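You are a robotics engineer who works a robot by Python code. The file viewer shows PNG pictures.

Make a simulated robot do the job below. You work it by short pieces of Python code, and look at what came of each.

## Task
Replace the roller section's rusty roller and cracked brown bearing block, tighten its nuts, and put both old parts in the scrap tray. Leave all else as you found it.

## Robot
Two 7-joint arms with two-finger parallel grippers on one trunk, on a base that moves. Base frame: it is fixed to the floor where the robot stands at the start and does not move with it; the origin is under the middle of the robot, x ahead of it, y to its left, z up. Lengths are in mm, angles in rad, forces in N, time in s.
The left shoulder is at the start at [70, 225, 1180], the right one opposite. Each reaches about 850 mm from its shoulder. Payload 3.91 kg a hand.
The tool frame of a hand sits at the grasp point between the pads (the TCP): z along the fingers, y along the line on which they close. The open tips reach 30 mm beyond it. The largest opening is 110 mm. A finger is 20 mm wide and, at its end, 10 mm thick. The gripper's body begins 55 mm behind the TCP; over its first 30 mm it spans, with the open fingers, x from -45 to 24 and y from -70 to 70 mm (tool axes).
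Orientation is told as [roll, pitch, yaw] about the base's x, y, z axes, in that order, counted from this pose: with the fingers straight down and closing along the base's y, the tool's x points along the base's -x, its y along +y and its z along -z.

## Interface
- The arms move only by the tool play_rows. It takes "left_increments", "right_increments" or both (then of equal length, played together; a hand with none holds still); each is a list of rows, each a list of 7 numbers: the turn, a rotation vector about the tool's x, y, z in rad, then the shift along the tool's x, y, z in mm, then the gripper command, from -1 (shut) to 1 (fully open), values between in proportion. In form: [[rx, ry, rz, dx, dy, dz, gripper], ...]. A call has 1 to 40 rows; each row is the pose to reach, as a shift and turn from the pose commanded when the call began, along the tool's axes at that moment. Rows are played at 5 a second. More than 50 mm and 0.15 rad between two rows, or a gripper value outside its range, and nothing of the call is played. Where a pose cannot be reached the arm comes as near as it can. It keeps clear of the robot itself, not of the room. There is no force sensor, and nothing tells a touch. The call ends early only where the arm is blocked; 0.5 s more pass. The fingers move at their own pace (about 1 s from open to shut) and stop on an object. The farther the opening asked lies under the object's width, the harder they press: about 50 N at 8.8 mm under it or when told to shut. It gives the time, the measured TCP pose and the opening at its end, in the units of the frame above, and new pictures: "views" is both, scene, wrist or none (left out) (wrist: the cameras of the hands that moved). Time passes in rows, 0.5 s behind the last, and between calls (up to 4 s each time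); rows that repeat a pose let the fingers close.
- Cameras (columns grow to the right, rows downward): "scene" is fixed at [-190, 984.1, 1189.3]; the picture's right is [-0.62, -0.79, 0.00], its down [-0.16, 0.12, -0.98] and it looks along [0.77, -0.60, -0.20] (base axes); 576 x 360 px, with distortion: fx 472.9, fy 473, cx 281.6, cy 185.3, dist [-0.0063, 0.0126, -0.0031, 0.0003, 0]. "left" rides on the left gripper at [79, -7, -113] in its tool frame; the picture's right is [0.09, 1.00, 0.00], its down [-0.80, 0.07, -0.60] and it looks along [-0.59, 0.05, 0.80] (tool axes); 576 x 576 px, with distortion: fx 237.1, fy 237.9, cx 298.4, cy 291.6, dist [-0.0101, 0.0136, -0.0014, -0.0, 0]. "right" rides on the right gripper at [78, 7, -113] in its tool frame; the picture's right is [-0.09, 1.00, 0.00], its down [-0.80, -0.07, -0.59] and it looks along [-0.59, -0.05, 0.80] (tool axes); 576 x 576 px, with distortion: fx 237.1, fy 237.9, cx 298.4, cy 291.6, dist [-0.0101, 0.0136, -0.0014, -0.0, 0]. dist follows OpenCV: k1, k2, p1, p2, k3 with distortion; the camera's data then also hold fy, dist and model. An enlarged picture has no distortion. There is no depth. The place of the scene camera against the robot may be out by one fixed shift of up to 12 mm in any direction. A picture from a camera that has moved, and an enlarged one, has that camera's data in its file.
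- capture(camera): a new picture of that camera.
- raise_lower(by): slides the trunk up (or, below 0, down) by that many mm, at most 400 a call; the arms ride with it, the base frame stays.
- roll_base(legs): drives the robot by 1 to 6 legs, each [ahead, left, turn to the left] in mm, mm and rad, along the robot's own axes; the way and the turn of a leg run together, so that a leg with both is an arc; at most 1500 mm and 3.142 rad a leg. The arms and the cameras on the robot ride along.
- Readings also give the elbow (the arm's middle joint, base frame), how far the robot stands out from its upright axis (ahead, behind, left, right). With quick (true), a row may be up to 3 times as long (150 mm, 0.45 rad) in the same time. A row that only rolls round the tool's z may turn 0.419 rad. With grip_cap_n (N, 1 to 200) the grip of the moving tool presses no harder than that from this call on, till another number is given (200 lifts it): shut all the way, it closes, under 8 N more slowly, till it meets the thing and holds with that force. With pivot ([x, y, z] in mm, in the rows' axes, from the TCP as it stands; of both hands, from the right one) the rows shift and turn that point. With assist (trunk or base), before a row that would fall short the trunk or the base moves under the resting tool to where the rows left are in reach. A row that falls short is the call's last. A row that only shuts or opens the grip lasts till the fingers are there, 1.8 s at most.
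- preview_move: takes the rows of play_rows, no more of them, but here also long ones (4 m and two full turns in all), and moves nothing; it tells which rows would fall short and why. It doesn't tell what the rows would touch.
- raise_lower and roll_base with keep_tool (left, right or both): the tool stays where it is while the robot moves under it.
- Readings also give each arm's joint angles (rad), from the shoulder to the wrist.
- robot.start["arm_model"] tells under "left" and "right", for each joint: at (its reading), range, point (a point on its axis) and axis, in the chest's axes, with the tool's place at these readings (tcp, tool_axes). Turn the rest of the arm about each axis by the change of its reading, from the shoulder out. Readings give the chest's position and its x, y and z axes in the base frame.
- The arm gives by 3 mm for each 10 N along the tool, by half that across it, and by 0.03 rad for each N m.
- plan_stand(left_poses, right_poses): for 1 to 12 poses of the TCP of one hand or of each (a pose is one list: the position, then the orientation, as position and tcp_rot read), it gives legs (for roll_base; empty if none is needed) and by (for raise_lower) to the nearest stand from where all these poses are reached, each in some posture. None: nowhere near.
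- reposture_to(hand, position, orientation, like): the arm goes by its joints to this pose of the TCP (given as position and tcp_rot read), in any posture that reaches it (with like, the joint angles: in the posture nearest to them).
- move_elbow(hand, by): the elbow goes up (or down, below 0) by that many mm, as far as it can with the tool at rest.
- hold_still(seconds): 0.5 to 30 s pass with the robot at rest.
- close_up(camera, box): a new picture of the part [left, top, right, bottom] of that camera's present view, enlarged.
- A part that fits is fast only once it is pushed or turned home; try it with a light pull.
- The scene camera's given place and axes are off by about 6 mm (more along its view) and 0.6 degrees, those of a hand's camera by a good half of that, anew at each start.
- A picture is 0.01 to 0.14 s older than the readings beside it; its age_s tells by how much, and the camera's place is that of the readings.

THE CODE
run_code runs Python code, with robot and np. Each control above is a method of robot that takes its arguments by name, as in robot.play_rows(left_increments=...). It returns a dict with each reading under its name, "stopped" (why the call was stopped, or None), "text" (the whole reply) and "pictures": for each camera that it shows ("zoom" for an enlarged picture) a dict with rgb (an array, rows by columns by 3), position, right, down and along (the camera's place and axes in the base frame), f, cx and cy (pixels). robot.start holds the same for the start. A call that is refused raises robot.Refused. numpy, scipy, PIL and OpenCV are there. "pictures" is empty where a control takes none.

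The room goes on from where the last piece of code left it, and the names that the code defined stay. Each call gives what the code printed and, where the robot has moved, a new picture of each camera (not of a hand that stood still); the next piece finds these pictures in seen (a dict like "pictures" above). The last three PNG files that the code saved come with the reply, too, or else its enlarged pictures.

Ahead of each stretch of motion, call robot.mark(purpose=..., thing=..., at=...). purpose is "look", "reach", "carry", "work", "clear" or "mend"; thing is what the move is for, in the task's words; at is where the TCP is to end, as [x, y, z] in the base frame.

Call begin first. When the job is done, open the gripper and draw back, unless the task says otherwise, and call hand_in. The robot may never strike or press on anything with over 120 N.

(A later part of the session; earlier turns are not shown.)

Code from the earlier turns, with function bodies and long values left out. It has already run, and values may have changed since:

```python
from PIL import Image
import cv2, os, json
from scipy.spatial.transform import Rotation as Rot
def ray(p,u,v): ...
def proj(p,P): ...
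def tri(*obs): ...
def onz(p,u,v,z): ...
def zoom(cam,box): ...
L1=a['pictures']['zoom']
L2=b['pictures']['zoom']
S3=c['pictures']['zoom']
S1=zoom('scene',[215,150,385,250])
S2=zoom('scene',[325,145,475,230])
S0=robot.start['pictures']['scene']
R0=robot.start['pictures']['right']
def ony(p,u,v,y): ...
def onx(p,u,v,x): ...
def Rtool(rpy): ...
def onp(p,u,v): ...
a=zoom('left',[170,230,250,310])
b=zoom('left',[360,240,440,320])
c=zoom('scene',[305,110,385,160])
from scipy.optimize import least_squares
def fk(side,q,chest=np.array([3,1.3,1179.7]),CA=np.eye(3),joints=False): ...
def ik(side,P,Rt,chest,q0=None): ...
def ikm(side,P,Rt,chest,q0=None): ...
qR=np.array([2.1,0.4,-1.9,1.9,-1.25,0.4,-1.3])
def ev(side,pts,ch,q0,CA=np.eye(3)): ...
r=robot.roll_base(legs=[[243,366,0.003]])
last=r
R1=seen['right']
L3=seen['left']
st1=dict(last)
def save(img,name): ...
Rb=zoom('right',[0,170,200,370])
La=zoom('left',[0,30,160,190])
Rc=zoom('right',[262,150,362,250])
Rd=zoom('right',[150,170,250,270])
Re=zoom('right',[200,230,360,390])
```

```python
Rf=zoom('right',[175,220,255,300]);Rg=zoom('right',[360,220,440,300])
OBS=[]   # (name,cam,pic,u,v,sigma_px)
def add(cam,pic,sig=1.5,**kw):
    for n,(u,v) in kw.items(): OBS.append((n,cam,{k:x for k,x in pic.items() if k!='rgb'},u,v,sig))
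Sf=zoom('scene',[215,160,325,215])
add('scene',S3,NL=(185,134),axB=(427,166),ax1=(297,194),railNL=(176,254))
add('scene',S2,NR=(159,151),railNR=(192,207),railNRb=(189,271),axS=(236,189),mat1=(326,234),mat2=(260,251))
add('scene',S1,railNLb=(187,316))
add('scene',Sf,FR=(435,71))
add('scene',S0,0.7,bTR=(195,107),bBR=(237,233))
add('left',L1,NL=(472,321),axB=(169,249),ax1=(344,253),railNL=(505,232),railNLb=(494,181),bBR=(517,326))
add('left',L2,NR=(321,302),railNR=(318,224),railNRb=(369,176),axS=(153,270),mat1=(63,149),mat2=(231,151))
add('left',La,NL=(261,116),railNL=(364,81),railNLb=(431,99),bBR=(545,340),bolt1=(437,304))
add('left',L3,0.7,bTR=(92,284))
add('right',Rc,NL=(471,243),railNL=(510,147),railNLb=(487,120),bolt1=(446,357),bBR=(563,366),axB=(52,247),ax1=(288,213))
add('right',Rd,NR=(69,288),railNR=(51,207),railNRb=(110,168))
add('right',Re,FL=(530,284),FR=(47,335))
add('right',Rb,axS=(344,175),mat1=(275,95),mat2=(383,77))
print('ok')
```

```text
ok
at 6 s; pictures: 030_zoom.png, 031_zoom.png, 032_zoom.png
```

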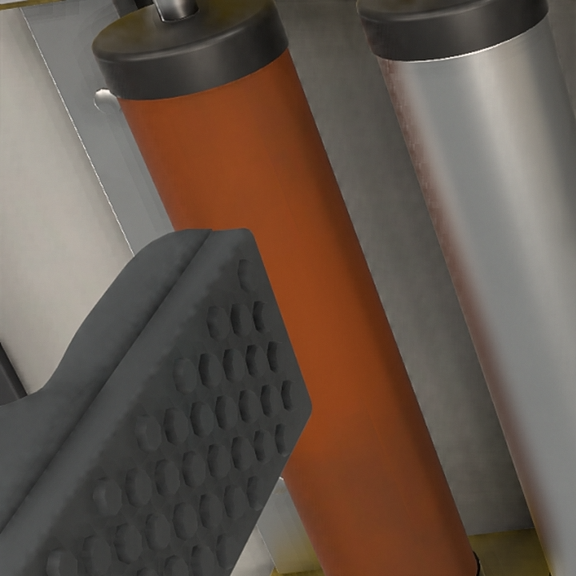

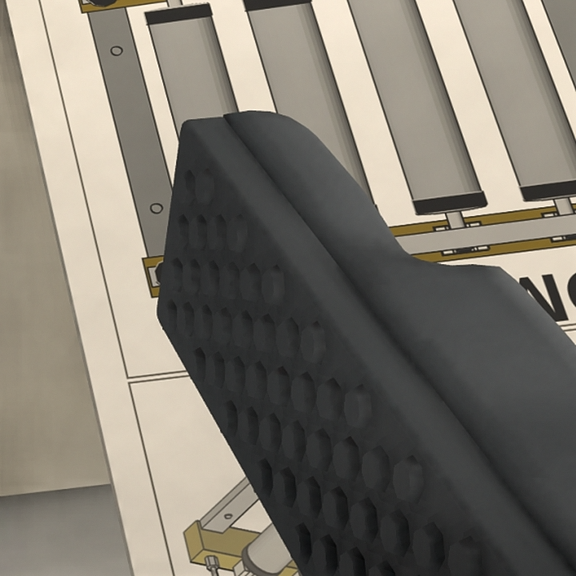

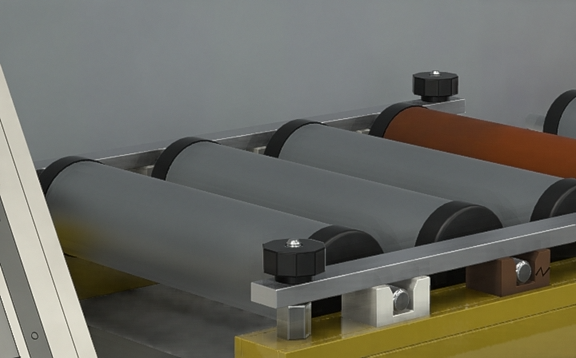

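```python
FING=[] # (cam,pic,state,side,(sx,sy),u,v)
def strip(p): return {k:x for k,x in p.items() if k!='rgb'}
def addf(cam,pic,state,side,lst):
    for s,u,v in lst: FING.append((cam,strip(pic),np.array(state[side+'_position']),Rtool(state[side+'_tcp_rot']),state[side+'_grip_width'],s,u,v))
addf('left',a,robot.start,'left',[((1,-1),365,117),((-1,-1),384,293)])
addf('left',b,robot.start,'left',[((1,1),165,143),((-1,1),109,303)])
addf('scene',c,robot.start,'left',[((1,1),145,248),((-1,-1),393,213),((1,-1),445,218)])
addf('right',Rf,st1,'right',[((1,-1),248,228),((-1,-1),312,408)])
addf('right',Rg,st1,'right',[((1,1),184,121),((-1,1),157,314)])
CAL={k:np.zeros(6) for k in ('scene','left','right')}
def cpose(p,d):
    Rm=np.array([p['right'],p['down'],p['along']],float).T
    U,_,Vt=np.linalg.svd(Rm);Rm=U@Vt
    return np.array(p['position'],float)+Rm@d[:3], Rm@Rot.from_rotvec(d[3:]).as_matrix()
def cor(cam,p):
    o,Rm=cpose(p,CAL[cam]);q=dict(p);q['position']=o;q['right'],q['down'],q['along']=Rm.T;return q
def nrm(p,u,v):
    K=np.array([[p['f'],0,p['cx']],[0,p.get('fy',p['f']),p['cy']],[0,0,1.]])
    d=np.array(p['dist']) if p.get('dist') is not None else np.zeros(5)
    return cv2.undistortPoints(np.array([[[u,v]]],float),K,d)[0,0]
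PT={}
def bundle(extra=None,verbose=True,floor=0.4):
    names=sorted({o[0] for o in OBS});idx={n:i for i,n in enumerate(names)}
    X0=[]
    for n in names:
        ob=[(cor(o[1],o[2]),o[3],o[4]) for o in OBS if o[0]==n]
        X0.append(PT[n] if n in PT else (tri(*ob)[0] if len(ob)>1 else onz(*ob[0],950)))
    cams=['scene','left','right']
    pre=[(idx[n],cams.index(cm),)+cpose(p,np.zeros(6))+(nrm(p,u,v),s/p['f']) for n,cm,p,u,v,s in OBS]
    pf=[(cams.index(cm),)+cpose(p,np.zeros(6))+(nrm(p,u,v),2.5/p['f'],P,Rt,w,s) for cm,p,P,Rt,w,s,u,v in FING]
    def f(x):
        D=x[:18].reshape(3,6);fg=x[18:21];X=x[21:].reshape(-1,3);out=[]
        dR=[Rot.from_rotvec(d[3:]).as_matrix() for d in D]
        for i,c_,o,Rm,m,s in pre:
            Q=dR[c_].T@(Rm.T@(X[i]-o)-D[c_,:3])
            out.append((Q[:2]/Q[2]-m)/np.hypot(np.hypot(s,0.0007),floor/Q[2]))
        for c_,o,Rm,m,s,P,Rt,w,sg in pf:
            Xf=P+Rt@np.array([sg[0]*fg[0],sg[1]*(w/2+fg[2]),fg[1]])
            Q=dR[c_].T@(Rm.T@(Xf-o)-D[c_,:3])
            out.append((Q[:2]/Q[2]-m)/np.hypot(s,0.2/Q[2]))
        out+= [D[0,:3]/9,D[0,3:]/0.008,D[1,:3]/3,D[1,3:]/0.005,D[2,:3]/3,D[2,3:]/0.005,(fg-[9.5,30,0])/[0.7,1,0.7]]
        if extra: out.append(extra({n:X[i] for n,i in idx.items()}))
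        return np.concatenate(out)
    x0=np.r_[CAL['scene'],CAL['left'],CAL['right'],9.5,30,0,np.ravel(X0)]
    s=least_squares(f,x0,loss='soft_l1',f_scale=2,x_scale='jac')
    for i,k in enumerate(cams): CAL[k]=s.x[6*i:6*i+6]
    sd=np.sqrt(np.diag(np.linalg.pinv(s.jac.T@s.jac)))
    for n,i in idx.items(): PT[n]=s.x[21+3*i:24+3*i]
    if verbose:
        for i,k in enumerate(cams): print(k,CAL[k][:3],CAL[k][3:]*1000,'sd',sd[6*i:6*i+3])
        print('finger',s.x[18:21])
        for n,i in idx.items(): print(n,PT[n].round(1),sd[21+3*i:24+3*i].round(1))
        res=s.fun[:2*len(pre)].reshape(-1,2)
        print('big',[(o[0],o[1],r_.round(1).tolist()) for o,r_ in zip(OBS,res) if np.abs(r_).max()>2])
        print('fing',s.fun[2*len(pre):2*len(pre)+2*len(pf)].round(1))
def ex(X):
    return np.array([(X['FL'][2]-X['NL'][2])/1,(X['FR'][2]-X['NR'][2])/1,(X['NL'][2]-X['NR'][2])/1,(X['railNL'][2]-X['railNR'][2])/.5,(X['railNLb'][2]-X['railNRb'][2])/.5,(X['mat1'][2]-X['mat2'][2])/.5])
bundle(ex)
```

```text
scene [-1.12   7.636  5.06 ] [-8.267 -1.75  -2.474] sd [2.488 3.102 3.788]
left [-3.686 -3.769 -6.384] [-4.379 -1.321 -2.692] sd [0.587 0.79  1.371]
right [0.933 3.806 6.31 ] [ 6.741 -2.44   3.335] sd [0.454 0.749 1.346]
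finger [ 9.513 29.9    0.481]
FL [827.9 425.8 944.6] [2.5 1.5 1.7]
FR [847.2 114.2 944.4] [2.7 1.8 1.9]
NL [580.2 410.7 944.6] [1.  0.8 1.4]
NR [600.3  97.5 944.1] [1.3 1.2 1.6]
ax1 [574.5 360.8 914.1] [1.2 0.8 1.6]
axB [578.6 289.2 913.5] [1.2 0.8 1.7]
axS [629.4 -18.6 895.9] [2.  2.5 2.5]
bBR [644.1 456.3 866.2] [1.3 1.  1.6]
bTR [ 793.1  468.6 1127.5] [2.1 2.5 2.4]
bolt1 [634.6 414.1 874.9] [1.3 1.1 1.9]
mat1 [580.5 -58.7 867.7] [1.7 2.2 2.2]
mat2 [574.9  21.  867.7] [1.6 1.8 2.1]
railNL [563.8 427.2 905.1] [1.1 0.8 1.4]
railNLb [563.3 427.8 863.2] [1.2 0.9 1.5]
railNR [586.5  78.7 905.2] [1.3 1.2 1.5]
railNRb [585.5  79.5 863.1] [1.4 1.3 1.6]
big []
fing [-0.5  1.1  0.1  0.4  0.1 -1.4  0.3 -0.8  0.3  0.8 -0.1 -0.7 -0.1 -0.2  0.4  0.5 -0.1  0.3 -0.4 -0.3  0.1  0. ]
at 6 s; pictures: none, as the robot has not moved
```

```python
TH=0.0635
def frame():
    global U,V,O
    U=np.array([np.cos(TH),np.sin(TH),0]);V=np.array([-np.sin(TH),np.cos(TH),0]);O=np.r_[PT['NL'][:2],0]
frame()
def sec(P): P=np.array(P)-O;return np.array([P@U,P@V,P[2]])
def W(u,v,z): return O+u*U+v*V+np.array([0,0,z])
def onu(p,a,b,u):
    o,r=ray(p,a,b);return sec(o+r*(u-(o-O)@U)/(r@U))
def zs(p,a,b,z): return sec(onz(p,a,b,z))
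for n in PT: print(n,sec(PT[n]).round(1))
rc=cor('right',Rc);s3=cor('scene',S3);rd=cor('right',Rd);re=cor('right',Re)
print('knob verts',[zs(rc,*q,942).round(1) for q in [(468,198),(496,201),(514,223),(513,252),(497,277),(471,289),(443,285),(427,262),(427,233),(443,209)]])
print('bar top',[zs(rc,*q,926).round(1) for q in [(517,194),(517,250),(200,240),(200,297)]])
print('block1 top',[zs(rc,*q,920).round(1) for q in [(234,206),(337,191),(343,279)]])
print('roller1',[zs(rc,*q,913.5).round(1) for q in [(226,345),(377,330),(244,570),(389,570)]],'roller2',[zs(rc,*q,913.5).round(1) for q in [(2,372),(151,360)]])
print('roller4',[zs(rd,*q,913.5).round(1) for q in [(218,325),(365,297)]],'roller3',[zs(rd,*q,913.5).round(1) for q in [(430,290)]])
a=zoom('scene',[255,190,305,222]);b=zoom('scene',[345,170,410,210])
```

```text
FL [248.2  -0.7 944.6]
FR [ 247.7 -312.9  944.4]
NL [  0.    0.  944.6]
NR [   0.3 -313.8  944.1]
ax1 [ -8.8 -49.5 914.1]
axB [  -9.2 -121.2  913.5]
axS [  21.9 -431.6  895.9]
bBR [ 66.7  41.4 866.2]
bTR [ 216.2   44.2 1127.5]
bolt1 [ 54.6  -0.1 874.9]
mat1 [ -29.4 -468.5  867.7]
mat2 [ -30.  -388.6  867.7]
railNL [-15.3  17.5 905.1]
railNLb [-15.8  18.1 863.2]
railNR [ -14.7 -331.8  905.2]
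railNRb [ -15.7 -330.9  863.1]
knob verts [array([-11.3,  -0.2, 942. ]), array([ -9.4,   7.5, 942. ]), array([ -2.9,  12.3, 942. ]), array([  4.8,  11.9, 942. ]), array([ 11. ,   7.3, 942. ]), array([ 13.3,  -0.2, 942. ]), array([ 11. ,  -8.1, 942. ]), array([  4. , -12.3, 942. ]), array([ -3.8, -11.9, 942. ]), array([ -9.5,  -7.2, 942. ])]
bar top [array([ -6.7,  16. , 926. ]), array([  8.8,  15.8, 926. ]), array([ -7.5, -76.1, 926. ]), array([  8.6, -78.5, 926. ])]
block1 top [array([-14. , -65.1, 920. ]), array([-13.7, -34.8, 920. ]), array([ 11.2, -35.2, 920. ])]
roller1 [array([ 27.6, -73.2, 913.5]), array([ 29.8, -25.7, 913.5]), array([105.4, -77.7, 913.5]), array([112.7, -27.7, 913.5])] roller2 [array([  25.7, -145.1,  913.5]), array([ 28.8, -97.4, 913.5])]
roller4 [array([  27.2, -290.6,  913.5]), array([  25.2, -239.2,  913.5])] roller3 [array([  26. , -217.5,  913.5])]
at 6 s; pictures: 033_zoom.png, 034_zoom.png
```

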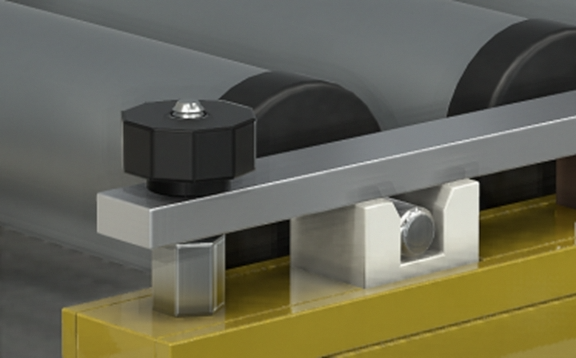

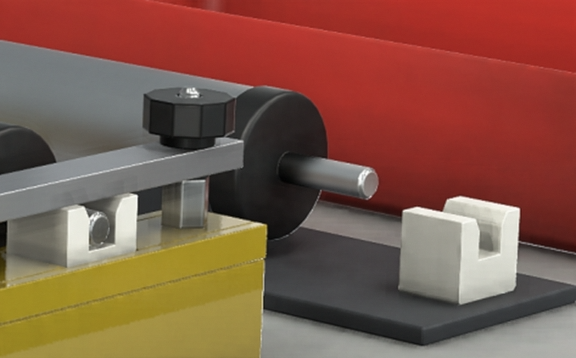

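```python
FLIP=np.diag([-1.,1,-1])
def RT(yaw,tilt=(0,0)): return Rot.from_rotvec([tilt[0],tilt[1],0]).as_matrix()@Rtool([0,0,yaw])
def decomp(R,near):
    z=-R[:,2];ax=np.cross([0,0,1.],z);s=np.linalg.norm(ax)
    t=ax/s*np.arctan2(s,z[2]) if s>1e-9 else np.zeros(3)
    Y=Rot.from_rotvec(t).as_matrix().T@R@FLIP
    y=np.arctan2(Y[1,0],Y[0,0]);y+=2*np.pi*np.round((near-y)/(2*np.pi))
    return y,t[:2]
# state vector: x,y,z,yaw,tx,ty,opening
CMD=np.r_[last['right_position'],0.011,0,0,110.]
def meas(r=None):
    r=r or last
    y,t=decomp(Rtool(r['right_tcp_rot']),CMD[3])
    return np.r_[r['right_position'],y,t,r['right_grip_width']]
def sync():
    CMD[:6]=meas()[:6]
def mkrows(path):
    R0=RT(CMD[3],CMD[4:6]);rows=[]
    for s in path:
        if np.allclose(s[4:6],CMD[4:6],atol=1e-9): rv=np.array([0,0,-(s[3]-CMD[3])])
        else: rv=Rot.from_matrix(R0.T@RT(s[3],s[4:6])).as_rotvec()
        rows.append([float(x) for x in np.r_[rv,R0.T@(s[:3]-CMD[:3]),np.clip(s[6]/55-1,-1,1)]])
    return rows
LOG=[]
def play(path,quiet=False,**kw):
    global last
    path=[np.array(s,float) for s in path]
    r=robot.play_rows(right_increments=mkrows(path),**kw)
    last=r;CMD[:]=path[-1];m=meas();LOG.append((r['time'],CMD.copy(),m,r['right_joint angles']))
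    if r['stopped']: print('STOPPED',r['stopped'],r['text'])
    if not quiet:
        print('t',r['time'],'sec',sec(m[:3]).round(1),'yaw %.3f'%m[3],'tilt',m[4:6].round(3),'w',m[6],'| err',(m-CMD)[:3].round(1),(m-CMD)[3:6].round(3),'q',np.array(r['right_joint angles']).round(2))
    return r
def prev(path):
    r=robot.preview_move(right_increments=mkrows([np.array(s,float) for s in path]));print(r['text']);return r
def S(P=None,yaw=None,tilt=None,w=None,base=None,dz=0):
    s=(CMD if base is None else base).copy()
    if P is not None: s[:3]=P
    if yaw is not None: s[3]=yaw
    if tilt is not None: s[4:6]=tilt
    if w is not None: s[6]=w
    s[2]+=dz
    return s
def cost(d,v,wr):
    rot=np.hypot(d[3],np.linalg.norm(d[4:6]))
    return max(np.linalg.norm(d[:3])/v,rot/wr,1e-6)
def route(wps,v=40,wr=0.14,blend=0.35,start=None,ease=1.5):
    """rounded polyline through the waypoints, eased at both ends; v (mm a row) may be a list per leg"""
    pts=[(CMD if start is None else start).copy()]+[np.array(w,float) for w in wps]
    vs=list(v) if np.ndim(v) else [v]*len(wps)
    T=np.r_[0,np.cumsum([cost(b-a,vv,wr) for a,b,vv in zip(pts,pts[1:],vs)])]
    pts=np.array(pts);dt=0.02
    win=max(ease,0.02);k=max(1,int(round(win/dt)))
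    tt=np.arange(-win,T[-1]+win+dt,dt)
    X=np.stack([np.interp(tt,T,pts[:,j]) for j in range(7)],1)
    ker=np.ones(k)/k
    Y=np.stack([np.convolve(X[:,j],ker,'valid') for j in range(7)],1);ty=np.convolve(tt,ker,'valid')
    tot=T[-1]+win;n=int(np.ceil(tot))
    ts=-win/2+tot*np.arange(1,n+1)/n
    out=np.stack([np.interp(ts,ty,Y[:,j]) for j in range(7)],1);out[-1]=pts[-1]
    for j in range(7):
        if np.ptp(pts[:,j])==0: out[:,j]=pts[0,j]
    return list(out)
def chest(): return np.array(last['chest position'])
def chkik(s,q0=None):
    h=last['robot x, y, heading'][2];CA=Rot.from_rotvec([0,0,h]).as_matrix()
    q,e,mg=ikm('right',CA.T@(s[:3]-chest()),CA.T@RT(s[3],s[4:6]),np.zeros(3),np.r_[qR[:6],-3.0-s[3]] if q0 is None else q0)
    return q.round(2),round(e,1),round(mg,2)
for n in ('NR','NL','FR','FL'):
    print(n,chkik(S(np.r_[PT[n][:2],960],-3.0)))
print('FL tilt',chkik(S(np.r_[PT['FL'][:2],960],-3.0,(0.2,-0.15))))
```

```text
NR (array([ 1.71,  1.17, -2.14,  2.14, -1.17, -0.18, -0.78]), np.float64(0.0), np.float64(0.3))
NL (array([ 1.74,  0.  , -2.09,  1.85, -1.03,  0.03,  0.11]), np.float64(0.0), np.float64(0.4))
FR (array([ 1.63,  0.48, -2.16,  1.05, -1.11,  0.32, -1.07]), np.float64(0.0), np.float64(0.36))
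FL (array([ 1.53, -0.34, -2.27,  0.55, -1.13,  0.55, -0.67]), np.float64(0.1), np.float64(0.06))
FL tilt (array([ 1.52,  0.03, -1.93,  1.02, -0.98,  0.11, -0.64]), np.float64(0.0), np.float64(0.43))
at 6 s; pictures: none, as the robot has not moved
```

```python
robot.mark(purpose='reach',thing='near right nut',at=[600,97.5,960])
sync()
p=route([S([596,150,1075],-1.75,(0,0),50)],v=40,wr=0.14)
print(len(p))
r=play(p)
```

```text
15
t 10.0 sec [  -3.8 -260.7 1074.3] yaw -1.752 tilt [0.007 0.002] w 50.1 | err [-3.1  0.3 -0.7] [-0.002  0.007  0.002] q [ 2.2   1.01 -2.23  2.35 -1.26  0.15 -1.7 ]
at 10 s; pictures: scene, right
```

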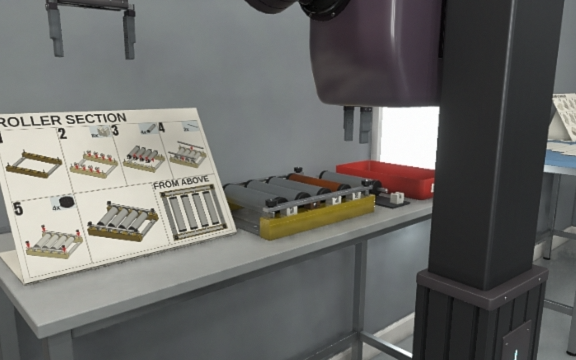

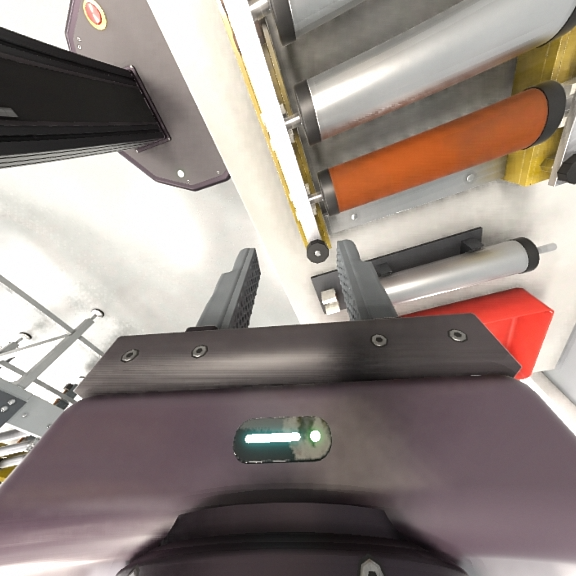

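```python
R2=seen['right'];st2=dict(last)
print(last['text'])
A1=zoom('right',[270,220,370,320]);A2=zoom('right',[440,150,576,286]);A3=zoom('right',[260,90,400,230])
for n in ('NR','railNR','mat1','mat2'): print(n,proj(cor('right',A1),PT[n]).round(0))
```

```text
time: 10.0
left_position: [686.3, 714.7, 1251.4]
left_tcp_rot: [-0.002, 0.001, 0.011]
left_grip_width: 110.1
left_joint angles: [-0.297, 2.395, 0.417, 1.836, -1.311, 0.744, 2.241]
left_elbow: [393.0, 792.9, 1539.9]
right_position: [592.9, 150.3, 1074.3]
right_tcp_rot: [-0.003, 0.007, -1.752]
right_grip_width: 50.1
right_joint angles: [2.203, 1.012, -2.234, 2.351, -1.262, 0.15, -1.695]
right_elbow: [466.5, -97.1, 1419.0]
right joints allow a turn about the tool's z of: [4.712, -1.222]
trunk travel left (down, up): [-824.0, 116.0]
robot x, y, heading: [242.4, 371.8, 0.013]
stands out: [498.0, 265.0, 503.0, 544.0]
chest position: [247.6, 370.6, 1328.0]
chest axes: [[0.9999, 0.01, -0.0033], [-0.01, 0.9999, -0.0002], [0.0033, 0.0002, 1.0]]
NR [[270. 190.]]
railNR [[219. 200.]]
mat1 [[307. 539.]]
mat2 [[226. 331.]]
at 10 s; pictures: 037_zoom.png, 038_zoom.png, 039_zoom.png
```

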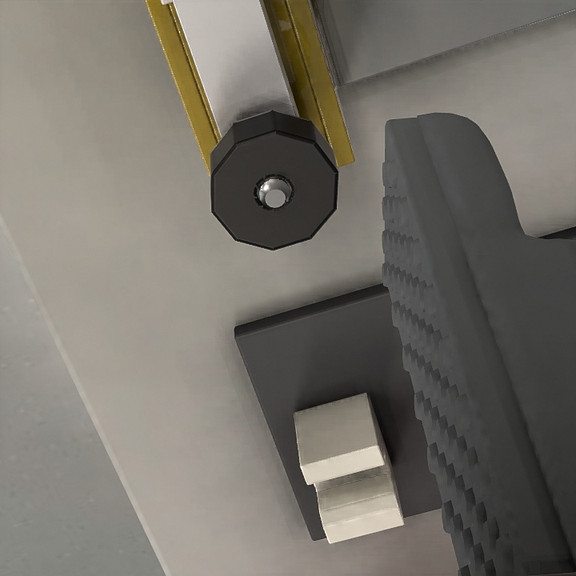

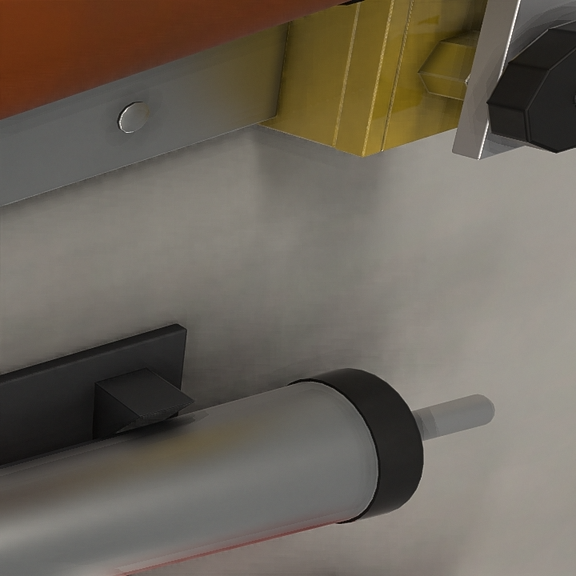

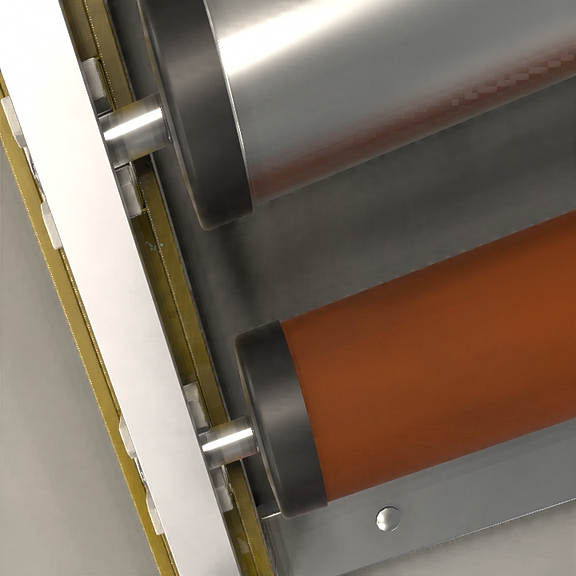

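```python
add('right',A1,NR=(275,198),mat2=(234,336))
addf('right',A1,st2,'right',[((1,1),387,121)])
bundle(ex,verbose=False);frame();print(CAL['right'],PT['NR'])
a1=cor('right',A1)
kv=np.array([onz(a1,*q,942) for q in [(274,130),(311,141),(337,170),(337,208),(311,238),(273,249),(236,238),(211,209),(212,171),(237,142)]])
def knob(kv):
    c=kv.mean(0);d=kv-c;ang=np.arctan2(d[:,1],d[:,0])
    return c,np.linalg.norm(d,axis=1).mean(),np.angle(np.exp(10j*ang).mean())/10
print(knob(kv))
sync()
p=route([S(np.r_[PT['NR'][:2],995],-3.4,(0,0),42)],v=30,wr=0.14)
r=play(p)
B1=zoom('right',[240,190,360,310]);print(proj(cor('right',B1),PT['NR']))
```

```text
[ 1.164  3.462  5.437  0.005 -0.004  0.002] [600.719  96.176 944.712]
(array([600.723,  96.206, 942.   ]), np.float64(12.909621328430035), np.float64(0.06708565015462939))
t 13.1 sec [   1.1 -316.4  994.8] yaw -3.397 tilt [-0.004 -0.005] w 42.6 | err [ 0.5 -1.8 -0.2] [ 0.003 -0.004 -0.005] q [ 1.94  1.18 -2.25  2.21 -1.22 -0.09 -0.33]
[[266.549 259.717]]
at 13 s; pictures: scene, right, 041_zoom.png
```

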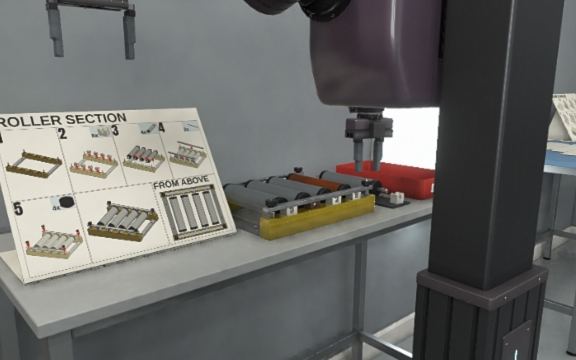

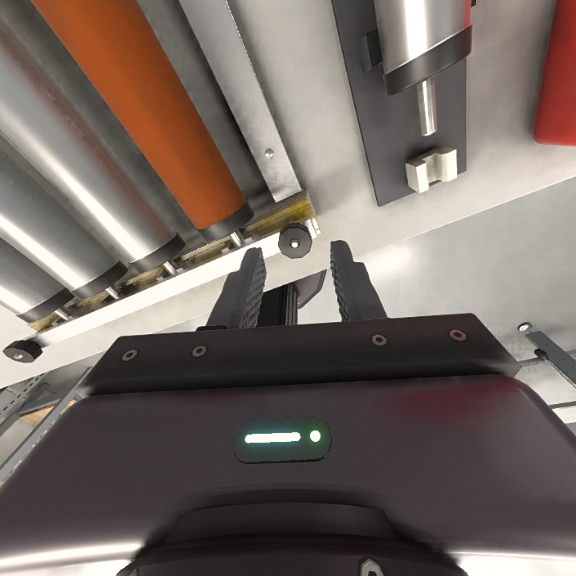

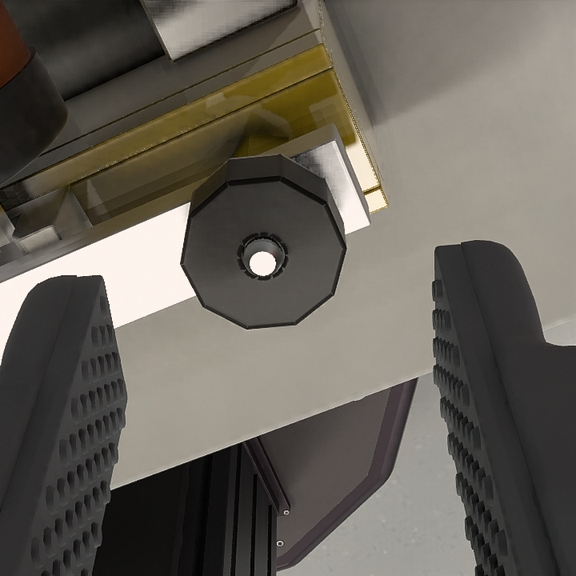

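```python
st3=dict(last);R3=seen['right']
B2=zoom('right',[365,100,485,220]);B3=zoom('right',[0,300,80,380]);B4=zoom('right',[345,0,485,140])
```

```text
at 13 s; pictures: 043_zoom.png, 044_zoom.png, 045_zoom.png
```

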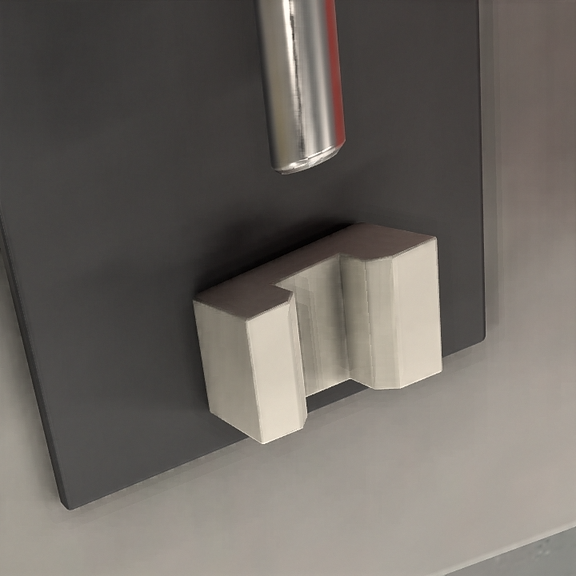

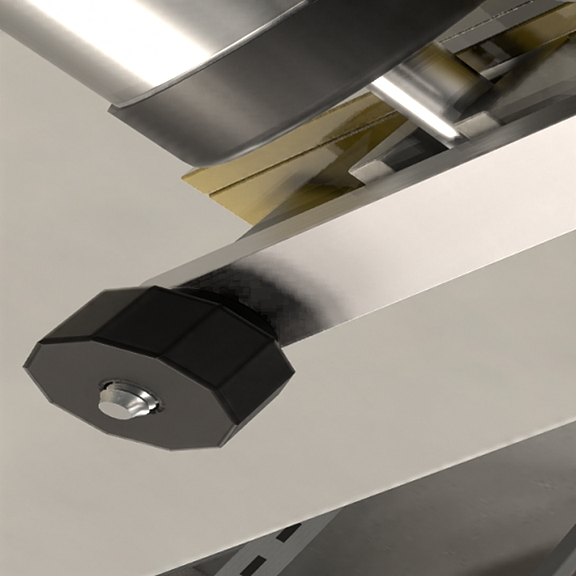

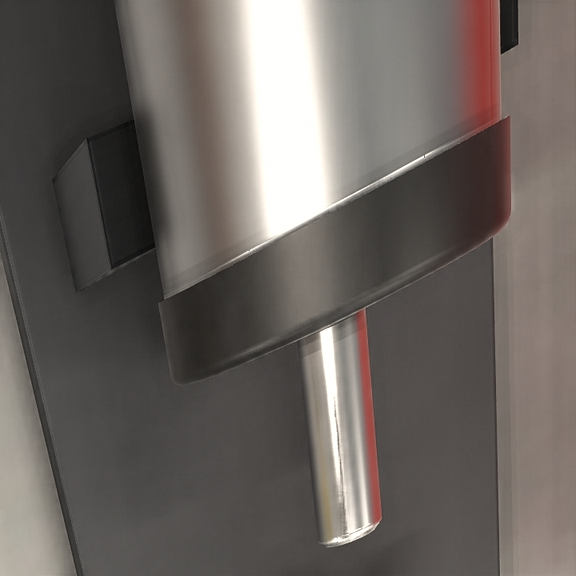

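```python
add('right',B1,NR=(262,263),railNR=(387,207))
add('right',B3,NL=(114,409))
add('right',B2,sbFL=(246,320),sbNL=(263,443),sbFR=(437,237),sbNR=(442,371),sbFLb=(193,299),sbNLb=(209,411),mat2=(69,510),mat1=(484,339),axS=(309,159))
add('right',A1,sbNL=(303,465),sbFL=(383,445),sbNR=(330,544),sbFR=(403,524),sbNLb=(295,411),sbFLb=(366,392))
addf('right',B1,st3,'right',[((1,1),436,247),((1,-1),103,276),((-1,-1),127,398)])
# the pictures straight after the drive were taken while the trunk still swayed: weigh them less
ids=[strip(x)['position'].tobytes() for x in (Rc,La)]
OBS[:]=[(n,cm,p,u,v,(s*3 if np.array(p['position']).tobytes() in ids and s<2 else s)) for n,cm,p,u,v,s in OBS]
bundle(ex);frame()
b1=cor('right',B1)
kv=np.array([onz(b1,*q,942) for q in [(229,181),(281,177),(326,204),(346,249),(334,294),(296,325),(247,329),(203,305),(181,261),(192,212)]])
print(knob(kv))
print('stud tip z from knob', [ (z,knob(np.array([onz(b1,*q,z) for q in [(229,181),(281,177),(326,204),(346,249),(334,294),(296,325),(247,329),(203,305),(181,261),(192,212)]]))[0].round(1)) for z in (941,942,943)])
```

```text
scene [-2.07  9.41  5.32] [-6.038 -0.696 -1.144] sd [2.103 2.789 3.125]
left [-3.614 -3.915 -7.653] [-5.85  -1.776 -4.288] sd [0.346 0.709 1.112]
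right [1.022 2.71  4.835] [ 2.506 -2.791  1.585] sd [0.293 0.678 1.084]
finger [ 9.43  29.917  0.974]
FL [828.8 426.  945.1] [4.  2.9 1.5]
FR [849.3 112.4 945.1] [3.6 2.9 1.5]
NL [580.1 410.7 945.1] [0.6 0.6 1.2]
NR [600.9  96.6 944.8] [0.4 0.4 1.2]
ax1 [574.2 360.7 914.7] [1.  0.7 1.6]
axB [578.6 289.  914.1] [1.1 0.7 1.6]
axS [629.1 -18.5 897.4] [0.5 0.7 1.6]
bBR [644.3 456.4 866.4] [1.2 0.9 1.8]
bTR [ 793.2  467.6 1128.5] [3.9 2.9 2.4]
bolt1 [634.7 413.6 876.2] [1.4 1.4 3.5]
mat1 [582.1 -61.5 866.9] [0.6 0.8 1.4]
mat2 [576.6  17.7 866.9] [0.5 0.5 1.4]
railNL [563.6 427.1 905.7] [0.8 0.7 1.2]
railNLb [563.3 427.8 863.7] [0.9 0.8 1.5]
railNR [586.9  78.  905.8] [0.5 0.4 1.2]
railNRb [586.2  78.8 863.6] [1.1 1.2 1.5]
sbFL [609.5  -8.2 896. ] [0.6 1.  2.1]
sbFLb [608.2  -9.6 868.4] [0.6 1.  2.3]
sbFR [610.3 -39.4 892.9] [0.6 1.2 2.3]
sbNL [587.5 -10.6 893.9] [0.7 0.9 2.1]
sbNLb [587.3 -10.6 868.7] [0.7 1.  2.2]
sbNR [589.2 -40.1 894. ] [0.7 1.2 2.2]
big []
fing [-0.6  1.3 -0.1 -0.2  0.3 -0.6  0.7 -0.8 -0.4  0.9  0.2 -0.6  0.1 -0.2  0.7  2.8 -0.1  1.5 -0.3  2.8  0.2  1.9 -1.7 -4.7  0.6 -2.3  0.4 -2.7  0.4
 -3.5]
(array([600.839,  96.573, 942.   ]), np.float64(12.893972435073394), np.float64(0.05290022587999886))
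stud tip z from knob [(941, array([600.4,  96.7, 941. ])), (942, array([600.8,  96.6, 942. ])), (943, array([601.3,  96.4, 943. ]))]
at 13 s; pictures: none, as the robot has not moved
```

```python
r=robot.capture(camera='right');print(r['text']);print(r.keys())
def mount(p,st,side='right'):
    Rt=Rtool(st[side+'_tcp_rot']);o,Rm=cpose(p,np.zeros(6))
    return Rt.T@(o-np.array(st[side+'_position'])),Rt.T@Rm
for p,st in ((R0,robot.start),(R1,st1),(R2,st2),(R3,st3),(r['pictures']['right'],st3),(B1,st3),(B2,st3)):
    t,Rm=mount(p,st);print(t,Rot.from_matrix(Rm).as_rotvec(),p['position'])
```

```text
taken
dict_keys(['stopped', 'text', 'taken', 'pictures'])
[  77.8      5.288 -111.805] [-0.483 -0.524  1.596] [ 227.2  -27.  1203.3]
[  79.862    7.233 -110.211] [-0.483 -0.527  1.598] [ 472.3  346.4 1351.6]
[  78.125    7.249 -112.878] [-0.482 -0.525  1.597] [ 614.3  225.  1187.7]
[  79.186    6.902 -112.407] [-0.484 -0.528  1.596] [ 675.5   68.2 1107.7]
[  79.186    6.902 -112.407] [-0.484 -0.528  1.596] [ 675.5   68.2 1107.7]
[  79.186    6.902 -112.407] [-0.484 -0.528  1.596] [ 675.5   68.2 1107.7]
[  79.186    6.902 -112.407] [-0.484 -0.528  1.596] [ 675.5   68.2 1107.7]
at 13 s; pictures: none, as the robot has not moved
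```

```python
def mountR(sg):
    az=sg*np.radians(5);el=np.arctan2(0.594,0.8045)
    al=np.array([-np.sin(el)*np.cos(az),-np.sin(el)*np.sin(az),np.cos(el)]);ri=np.array([-np.sin(az),np.cos(az),0])
    return np.array([ri,np.cross(al,ri),al]).T
MT={'right':(np.array([78.45,6.87,-112.7]),mountR(1)),'left':(np.array([78.55,-6.87,-112.7]),mountR(-1))}
print(Rot.from_matrix(MT['right'][1]).as_rotvec())
def key(cm,p): return (cm,)+tuple(np.round(p['position'],1))
STN={};SWAY={key('right',Rc),key('left',La)}
def bundle(extra=None,verbose=True,show=None):
    names=sorted({o[0] for o in OBS});idx={n:i for i,n in enumerate(names)}
    sts=sorted({key(o[1],o[2]) for o in OBS if o[1]!='scene'});sid={k:i for i,k in enumerate(sts)}
    X0=[]
    for n in names:
        ob=[(cor(o[1],o[2]),o[3],o[4]) for o in OBS if o[0]==n]
        X0.append(PT[n] if n in PT else (tri(*ob)[0] if len(ob)>1 else onz(*ob[0],930)))
    cams=['scene','left','right'];ns=len(sts)
    I=np.array([idx[o[0]] for o in OBS]);C=np.array([cams.index(o[1]) for o in OBS]);K=np.array([sid.get(key(o[1],o[2]),ns) for o in OBS])
    po=[cpose(o[2],np.zeros(6)) for o in OBS];Oo=np.array([x[0] for x in po]);Ro=np.array([x[1] for x in po])
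    Mo=np.array([nrm(o[2],o[3],o[4]) for o in OBS]);So=np.array([np.hypot(o[5]/o[2]['f'],0.0004) for o in OBS])
    pf=[]
    for cm,p,P,Rt,w,s,u,v in FING:
        if cm=='scene': pf.append((0,)+cpose(p,np.zeros(6))+(nrm(p,u,v),2.5/p['f'],P,Rt,w,s,1.0))
        else: pf.append((cams.index(cm),)+MT[cm]+(nrm(p,u,v),2.5/p['f'],np.zeros(3),np.eye(3),w,s,0.2))
    ssd=np.array([[2,2,2,.004,.004,.004] if k in SWAY else [.6,.6,.6,.0015,.0015,.0015] for k in sts])
    n0=21+6*ns
    def f(x):
        D=x[:18].reshape(3,6);fg=x[18:21];E=np.r_[x[21:n0].reshape(-1,6),np.zeros((1,6))];X=x[n0:].reshape(-1,3)
        dR=Rot.from_rotvec(D[:,3:]).as_matrix();eR=Rot.from_rotvec(E[:,3:]).as_matrix()
        Q=np.einsum('nji,nj->ni',Ro,X[I]-Oo)
        Q=np.einsum('nji,nj->ni',eR[K],Q-E[K,:3]);Q=np.einsum('nji,nj->ni',dR[C],Q-D[C,:3])
        out=[((Q[:,:2]/Q[:,2:]-Mo)/np.hypot(So,0.2/Q[:,2])[:,None]).ravel()]
        for c_,o,Rm,m,s,P,Rt,w,sg,fl in pf:
            Xf=P+Rt@np.array([sg[0]*fg[0],sg[1]*(w/2+fg[2]),fg[1]])
            Qf=dR[c_].T@(Rm.T@(Xf-o)-D[c_,:3])
            out.append((Qf[:2]/Qf[2]-m)/np.hypot(s,fl/Qf[2]))
        out+= [D[0,:3]/9,D[0,3:]/0.008,D[1,:3]/[3,3,5],D[1,3:]/0.005,D[2,:3]/[3,3,5],D[2,3:]/0.005,(fg-[9.5,30,0])/[0.7,1,0.7],(E[:-1]/ssd).ravel()]
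        if extra: out.append(extra({n:X[i] for n,i in idx.items()}))
        return np.concatenate(out)
    x0=np.r_[CAL['scene'],CAL['left'],CAL['right'],9.5,30,0,np.ravel([STN.get(k,np.zeros(6)) for k in sts]),np.ravel(X0)]
    s=least_squares(f,x0,loss='soft_l1',f_scale=2,x_scale='jac')
    for i,k in enumerate(cams): CAL[k]=s.x[6*i:6*i+6]
    for k,i in sid.items(): STN[k]=s.x[21+6*i:27+6*i]
    sd=np.sqrt(np.diag(np.linalg.pinv(s.jac.T@s.jac)))
    for n,i in idx.items(): PT[n]=s.x[n0+3*i:n0+3+3*i]
    for n,i in idx.items():
        if verbose or (show and n in show): print(n,PT[n].round(1),sec(PT[n]).round(1),sd[n0+3*i:n0+3+3*i].round(1))
    res=s.fun[:2*len(OBS)].reshape(-1,2)
    print('big',[(o[0],o[1],r_.round(1).tolist()) for o,r_ in zip(OBS,res) if np.abs(r_).max()>2.5])
    if verbose:
        for i,k in enumerate(cams): print(k,CAL[k][:3],CAL[k][3:]*1000,'sd',sd[6*i:6*i+3])
        print('finger',s.x[18:21]);print('fing',s.fun[2*len(OBS):2*len(OBS)+2*len(pf)].round(1))
        for k in sts: print(k[0],STN[k][:3].round(1),(STN[k][3:]*1000).round(1))
def cor(cam,p):
    q=dict(p)
    for d in (STN.get(key(cam,p),np.zeros(6)),CAL[cam]):
        o,Rm=cpose(q,d);q['position']=o;q['right'],q['down'],q['along']=Rm.T
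    return q
def intool(p,side='right'):
    """the picture's camera expressed in the tool frame"""
    q=dict(p);q['position']=MT[side][0];q['right'],q['down'],q['along']=MT[side][1].T
    o,Rm=cpose(q,CAL[side]);q['position']=o;q['right'],q['down'],q['along']=Rm.T
    return q
def tcp_from(p,side='right'):
    o,Rm=cpose(p,STN.get(key(side,p),np.zeros(6)));Rt=Rm@MT[side][1].T
    return o-Rt@MT[side][0],Rt
bundle(ex);frame()
for p_,L_ in ((A1,LOG[0]),(B1,LOG[1])):
    P,Rt=tcp_from(p_);print(P,decomp(Rt,L_[1][3]),L_[2])
```

```text
[-0.481 -0.525  1.596]
FL [830.1 427.1 943. ] [250.5   0.6 943. ] [4.2 3.  1.7]
FR [851.  113.  942.6] [ 251.5 -314.3  942.6] [3.7 3.1 1.7]
NL [580.6 411.8 943. ] [  0.6   1.1 943. ] [0.8 0.8 1.3]
NR [601.   96.7 942.5] [   1.  -314.7  942.5] [0.5 0.6 1.3]
ax1 [574.3 361.6 912.9] [ -8.9 -48.6 912.9] [1.  0.8 1.6]
axB [578.6 289.7 912.2] [  -9.1 -120.6  912.2] [1.  0.8 1.6]
axS [629.1 -18.7 895. ] [  21.7 -431.6  895. ] [0.7 1.  1.7]
bBR [645.1 457.7 863.2] [ 67.8  42.9 863.2] [1.4 1.1 2. ]
bTR [ 793.9  470.6 1127.4] [ 217.2   46.3 1127.4] [4.2 3.2 2.4]
bolt1 [635.3 415.1 872.6] [ 55.4   1.  872.6] [1.5 1.6 3.7]
mat1 [581.7 -61.7 864.6] [ -28.4 -471.5  864.6] [0.8 1.2 1.7]
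mat2 [576.4  17.5 864.5] [ -28.6 -392.1  864.5] [0.7 0.9 1.7]
railNL [564.  428.3 903.4] [-15.   18.6 903.4] [0.9 0.9 1.4]
railNLb [563.5 429.1 861.2] [-15.4  19.5 861.2] [1.1 1.  1.7]
railNR [586.8  78.  903.6] [ -14.4 -332.4  903.6] [0.6 0.7 1.4]
railNRb [586.1  78.7 861. ] [ -15.  -331.6  861. ] [1.2 1.3 1.7]
sbFL [609.4  -8.5 893.7] [   2.6 -420.1  893.7] [0.8 1.2 2.2]
sbFLb [608.   -9.7 866.3] [   1.2 -421.3  866.3] [0.8 1.2 2.5]
sbFR [610.2 -39.6 890.6] [   1.4 -451.2  890.6] [0.8 1.5 2.5]
sbNL [587.3 -10.8 891.6] [ -19.5 -421.1  891.6] [0.8 1.2 2.2]
sbNLb [587.1 -10.7 866.5] [ -19.8 -421.   866.5] [0.8 1.2 2.4]
sbNR [589.  -40.4 891.8] [ -19.8 -450.7  891.8] [0.9 1.5 2.3]
big []
scene [-0.949  6.629 -2.067] [-10.348  -2.848  -3.219] sd [2.622 3.005 4.378]
left [-2.115 -2.581 -6.486] [ 0.139 -1.586 -2.972] sd [0.515 0.813 1.146]
right [1.179 0.603 6.189] [-0.564 -3.219  3.046] sd [0.425 0.731 1.138]
finger [ 9.574 29.819  0.837]
fing [-0.2  0.3  0.2 -0.2  0.  -0.5  0.2  0.3  0.2  0.2 -0.  -0.7 -0.1 -0.4  0.7  0.1  0.2 -0.3 -0.2  0.2  0.1  0.3 -0.4  0.   0.3 -0.  -0.5 -0.3 -0.2
 -0.1]
left [-0.5  0.  -0. ] [ 0.1 -0.8 -0.2]
left [0.5 0.5 0.6] [-1.9  1.7  0.6]
right [ 0.7  0.2 -1.2] [ 0.6  0.3 -0.1]
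right [-0.1 -0.2 -0. ] [ 0.2 -0.2 -0. ]
right [-0.1  0.2 -0.2] [-0.2 -0.4 -0.1]
[ 593.137  150.129 1074.381] (np.float64(-1.7530760670114849), array([0.007, 0.001])) [ 592.9    150.3   1074.3     -1.752    0.007    0.002   50.1  ]
[601.626  94.478 995.   ] (np.float64(-3.3981566764145024), array([-0.003, -0.002])) [601.2    94.4   994.8    -3.397  -0.004  -0.005  42.6  ]
at 13 s; pictures: none, as the robot has not moved
```

```python
def sync(pic=None):
    m=meas()[:6]
    if pic is not None:
        P,Rt=tcp_from(pic);y,t=decomp(Rt,CMD[3]);m=0.35*m+0.65*np.r_[P,y,t]
    CMD[:6]=m
kp=[(229,181),(281,177),(326,204),(346,249),(334,294),(296,325),(247,329),(203,305),(181,261),(192,212)]
print(knob(np.array([onz(cor('right',B1),*q,940.2) for q in kp])))
sync(B1)
ZN=958.
p=route([S(np.r_[PT['NR'][:2],980],-3.717,(0,0),40),S(np.r_[PT['NR'][:2],ZN],-3.717,(0,0),40)],v=[20,12],wr=0.14)
r=play(p)
C1=zoom('right',[240,220,360,340])
r=play([S(w=0)])
C2=zoom('right',[240,220,360,340]);C3=zoom('scene',[345,160,410,200])
```

```text
(array([601.179,  96.473, 940.2  ]), np.float64(12.901178658906664), np.float64(0.05120648952151715))
t 14.6 sec [   0.9 -316.8  958.4] yaw -3.713 tilt [-0.004  0.001] w 40.8 | err [ 0.6 -1.   0.4] [ 0.004 -0.004  0.001] q [ 1.76  1.15 -2.19  2.14 -1.15 -0.18 -0.06]
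t 15.6 sec [   0.9 -316.6  958.9] yaw -3.715 tilt [-0.005  0.005] w 24.3 | err [ 0.6 -0.8  0.9] [ 0.002 -0.005  0.005] q [ 1.76  1.14 -2.19  2.14 -1.15 -0.17 -0.05]
at 16 s; pictures: scene, right, 048_zoom.png, 050_zoom.png, 051_zoom.png
```

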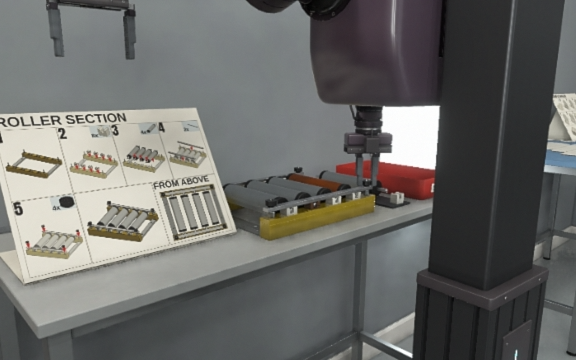

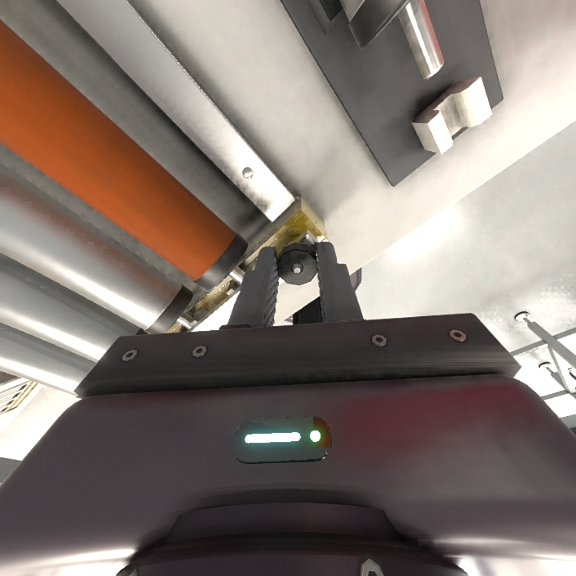

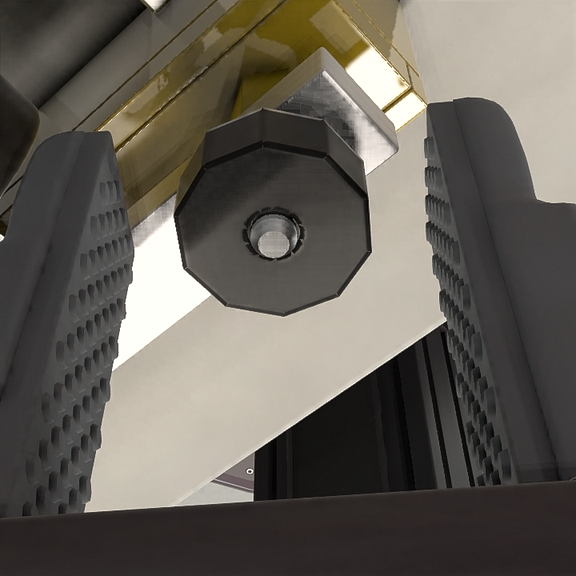

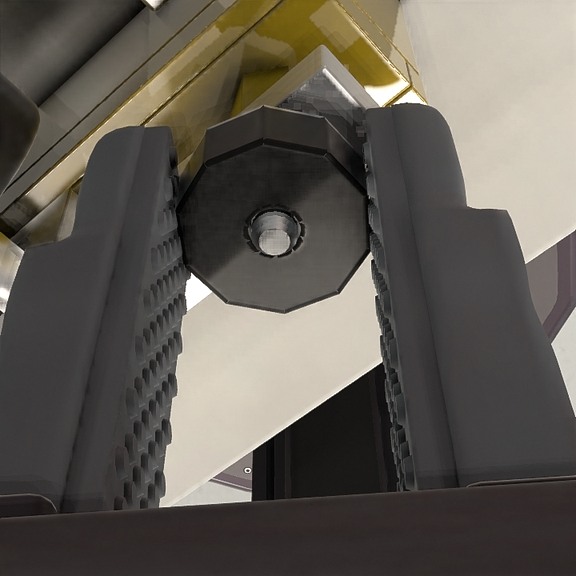

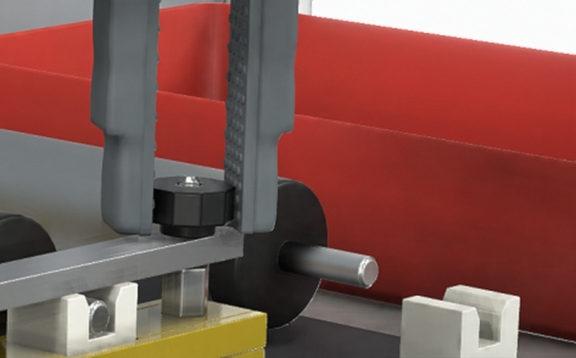

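```python
def knobfit(pic,pts,rad=12.95):
    """knob top centre and angle in the tool frame from picked corner pixels"""
    t=intool(pic)
    def at(z): return np.array([onz(t,*q,z) for q in pts])
    def f(x):
        P=at(x[2]);d=P[:,:2]-x[:2];an=np.arctan2(d[:,1],d[:,0]);k=np.round((an-x[3])/(np.pi/5))
        return (d-rad*np.c_[np.cos(x[3]+k*np.pi/5),np.sin(x[3]+k*np.pi/5)]).ravel()
    c,rr,an=knob(at(20));s=least_squares(f,[c[0],c[1],20,an]);return s.x,np.abs(s.fun).max().round(2)
print(knobfit(C1,[(263,143),(326,154),(369,199),(371,252),(339,297),(285,316),(227,308),(183,270),(174,215),(204,165)]))
print('stud',onz(intool(C2),275,242,15.8),onz(intool(C1),274,245,15.4))
robot.mark(purpose='work',thing='near right nut',at=list(CMD[:3]+[0,0,1.5]))
def turn(dyaw,dz=0,wr=0.36,ease=3,**kw):
    p=route([S(yaw=CMD[3]+dyaw,dz=dz)],wr=wr,ease=ease)
    return play(p,**kw)
r=turn(-0.9-CMD[3],1.2,wr=0.25,ease=4)
D1=zoom('right',[240,220,360,340]);D2=zoom('scene',[345,160,410,200])
```

```text
(array([-0.426, -0.067, 16.74 , -0.013]), np.float64(0.25))
stud [-1.015 -0.004 15.8  ] [-1.203 -0.148 15.4  ]
t 19.2 sec [   0.3 -316.9  959.8] yaw -0.900 tilt [ 0.003 -0.005] w 24.3 | err [-0.  -1.1  0.6] [ 0.     0.003 -0.005] q [ 1.81  1.15 -2.23  2.16 -1.14 -0.16 -2.86]
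at 19 s; pictures: scene, right, 054_zoom.png, 055_zoom.png
```

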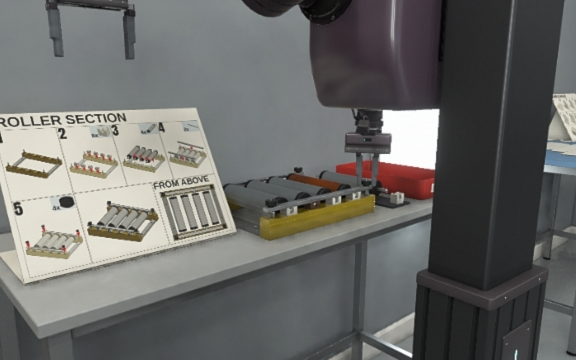

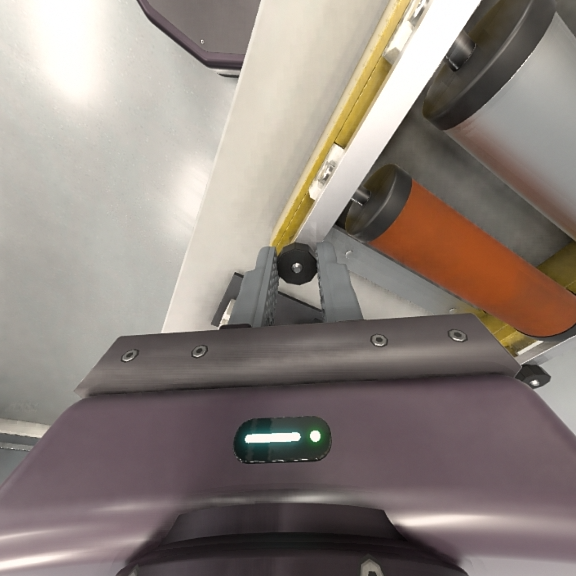

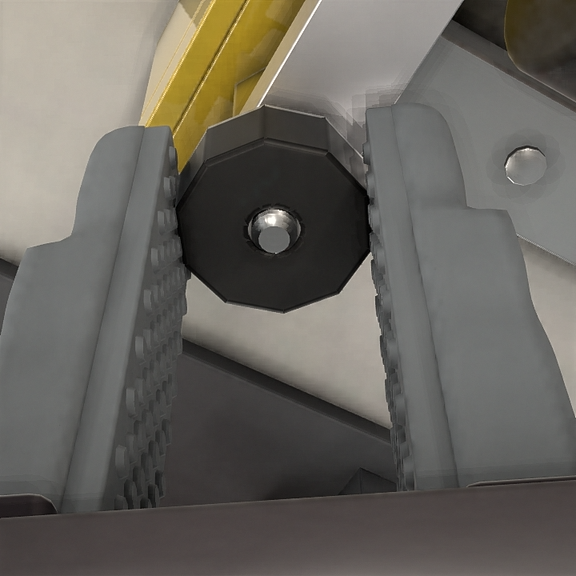

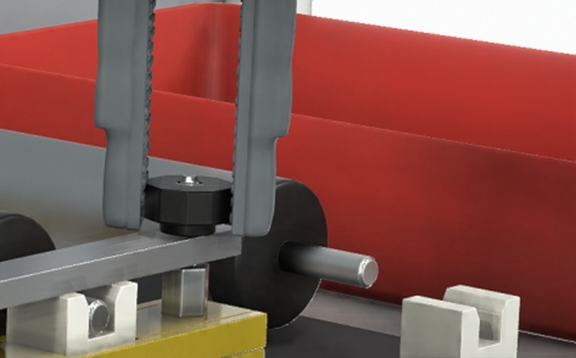

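```python
STK=9*np.pi/5
def stroke(sign,dz_back=0,dz=0,wopen=36,ang=STK,wr=0.40,wr2=None,**kw):
    """let go, roll back, grip, turn (sign +1 loosens)"""
    s0=S(w=wopen);p=[s0]
    s1=S(base=s0,yaw=s0[3]-sign*ang,dz=dz_back);p+=route([s1],start=s0,wr=wr,ease=2)
    s2=S(base=s1,w=0);p+=[s2]
    s3=S(base=s2,yaw=s2[3]+sign*ang,dz=dz);p+=route([s3],start=s2,wr=wr2 or wr,ease=2.5)
    return play(p,**kw)
def shift(a,b,box,m=25):
    x0,y0,x1,y1=box
    A=cv2.cvtColor(a['rgb'],cv2.COLOR_RGB2GRAY).astype(np.float32);B=cv2.cvtColor(b['rgb'],cv2.COLOR_RGB2GRAY).astype(np.float32)
    X0,Y0=max(0,x0-m),max(0,y0-m)
    c=cv2.matchTemplate(B[Y0:y1+m,X0:x1+m],A[y0:y1,x0:x1],cv2.TM_CCOEFF_NORMED)
    _,mx,_,(i,j)=cv2.minMaxLoc(c)
    def sub(l,c_,r_): return 0.5*(l-r_)/(l-2*c_+r_)
    dx=sub(c[j,i-1],c[j,i],c[j,i+1]) if 0<i<c.shape[1]-1 else 0;dy=sub(c[j-1,i],c[j,i],c[j+1,i]) if 0<j<c.shape[0]-1 else 0
    return round(float(X0+i+dx-x0),2),round(float(Y0+j+dy-y0),2),round(mx,2)
print('first',shift(C3,D2,(160,205,220,228)))
r=stroke(+1,dz_back=-0.6,dz=2.6)
E1=zoom('right',[240,220,360,340]);E2=zoom('scene',[345,160,410,200])
print('knob',shift(D2,E2,(160,205,220,228)),'bolt',shift(D1,E1,(495,135,555,195)),'stud',shift(D1,E1,(255,222,293,258)))
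print('scene px/mm',np.diff(proj(cor('scene',D2),[PT['NR'],PT['NR']+[0,0,1]]),axis=0))
```

```text
first (-1.07, -1.45, 0.61)
t 28.0 sec [   0.4 -316.8  960. ] yaw -0.898 tilt [-0.     0.005] w 24.6 | err [ 0.1 -1.  -1.2] [ 0.002 -0.     0.005] q [ 1.81  1.15 -2.22  2.16 -1.15 -0.16 -2.86]
knob (0.23, -3.04, 0.99) bolt (1.87, 2.48, 0.9) stud (-0.35, -0.34, 0.94)
scene px/mm [[ 0.142 -3.427]]
at 28 s; pictures: scene, 058_zoom.png, 059_zoom.png
```

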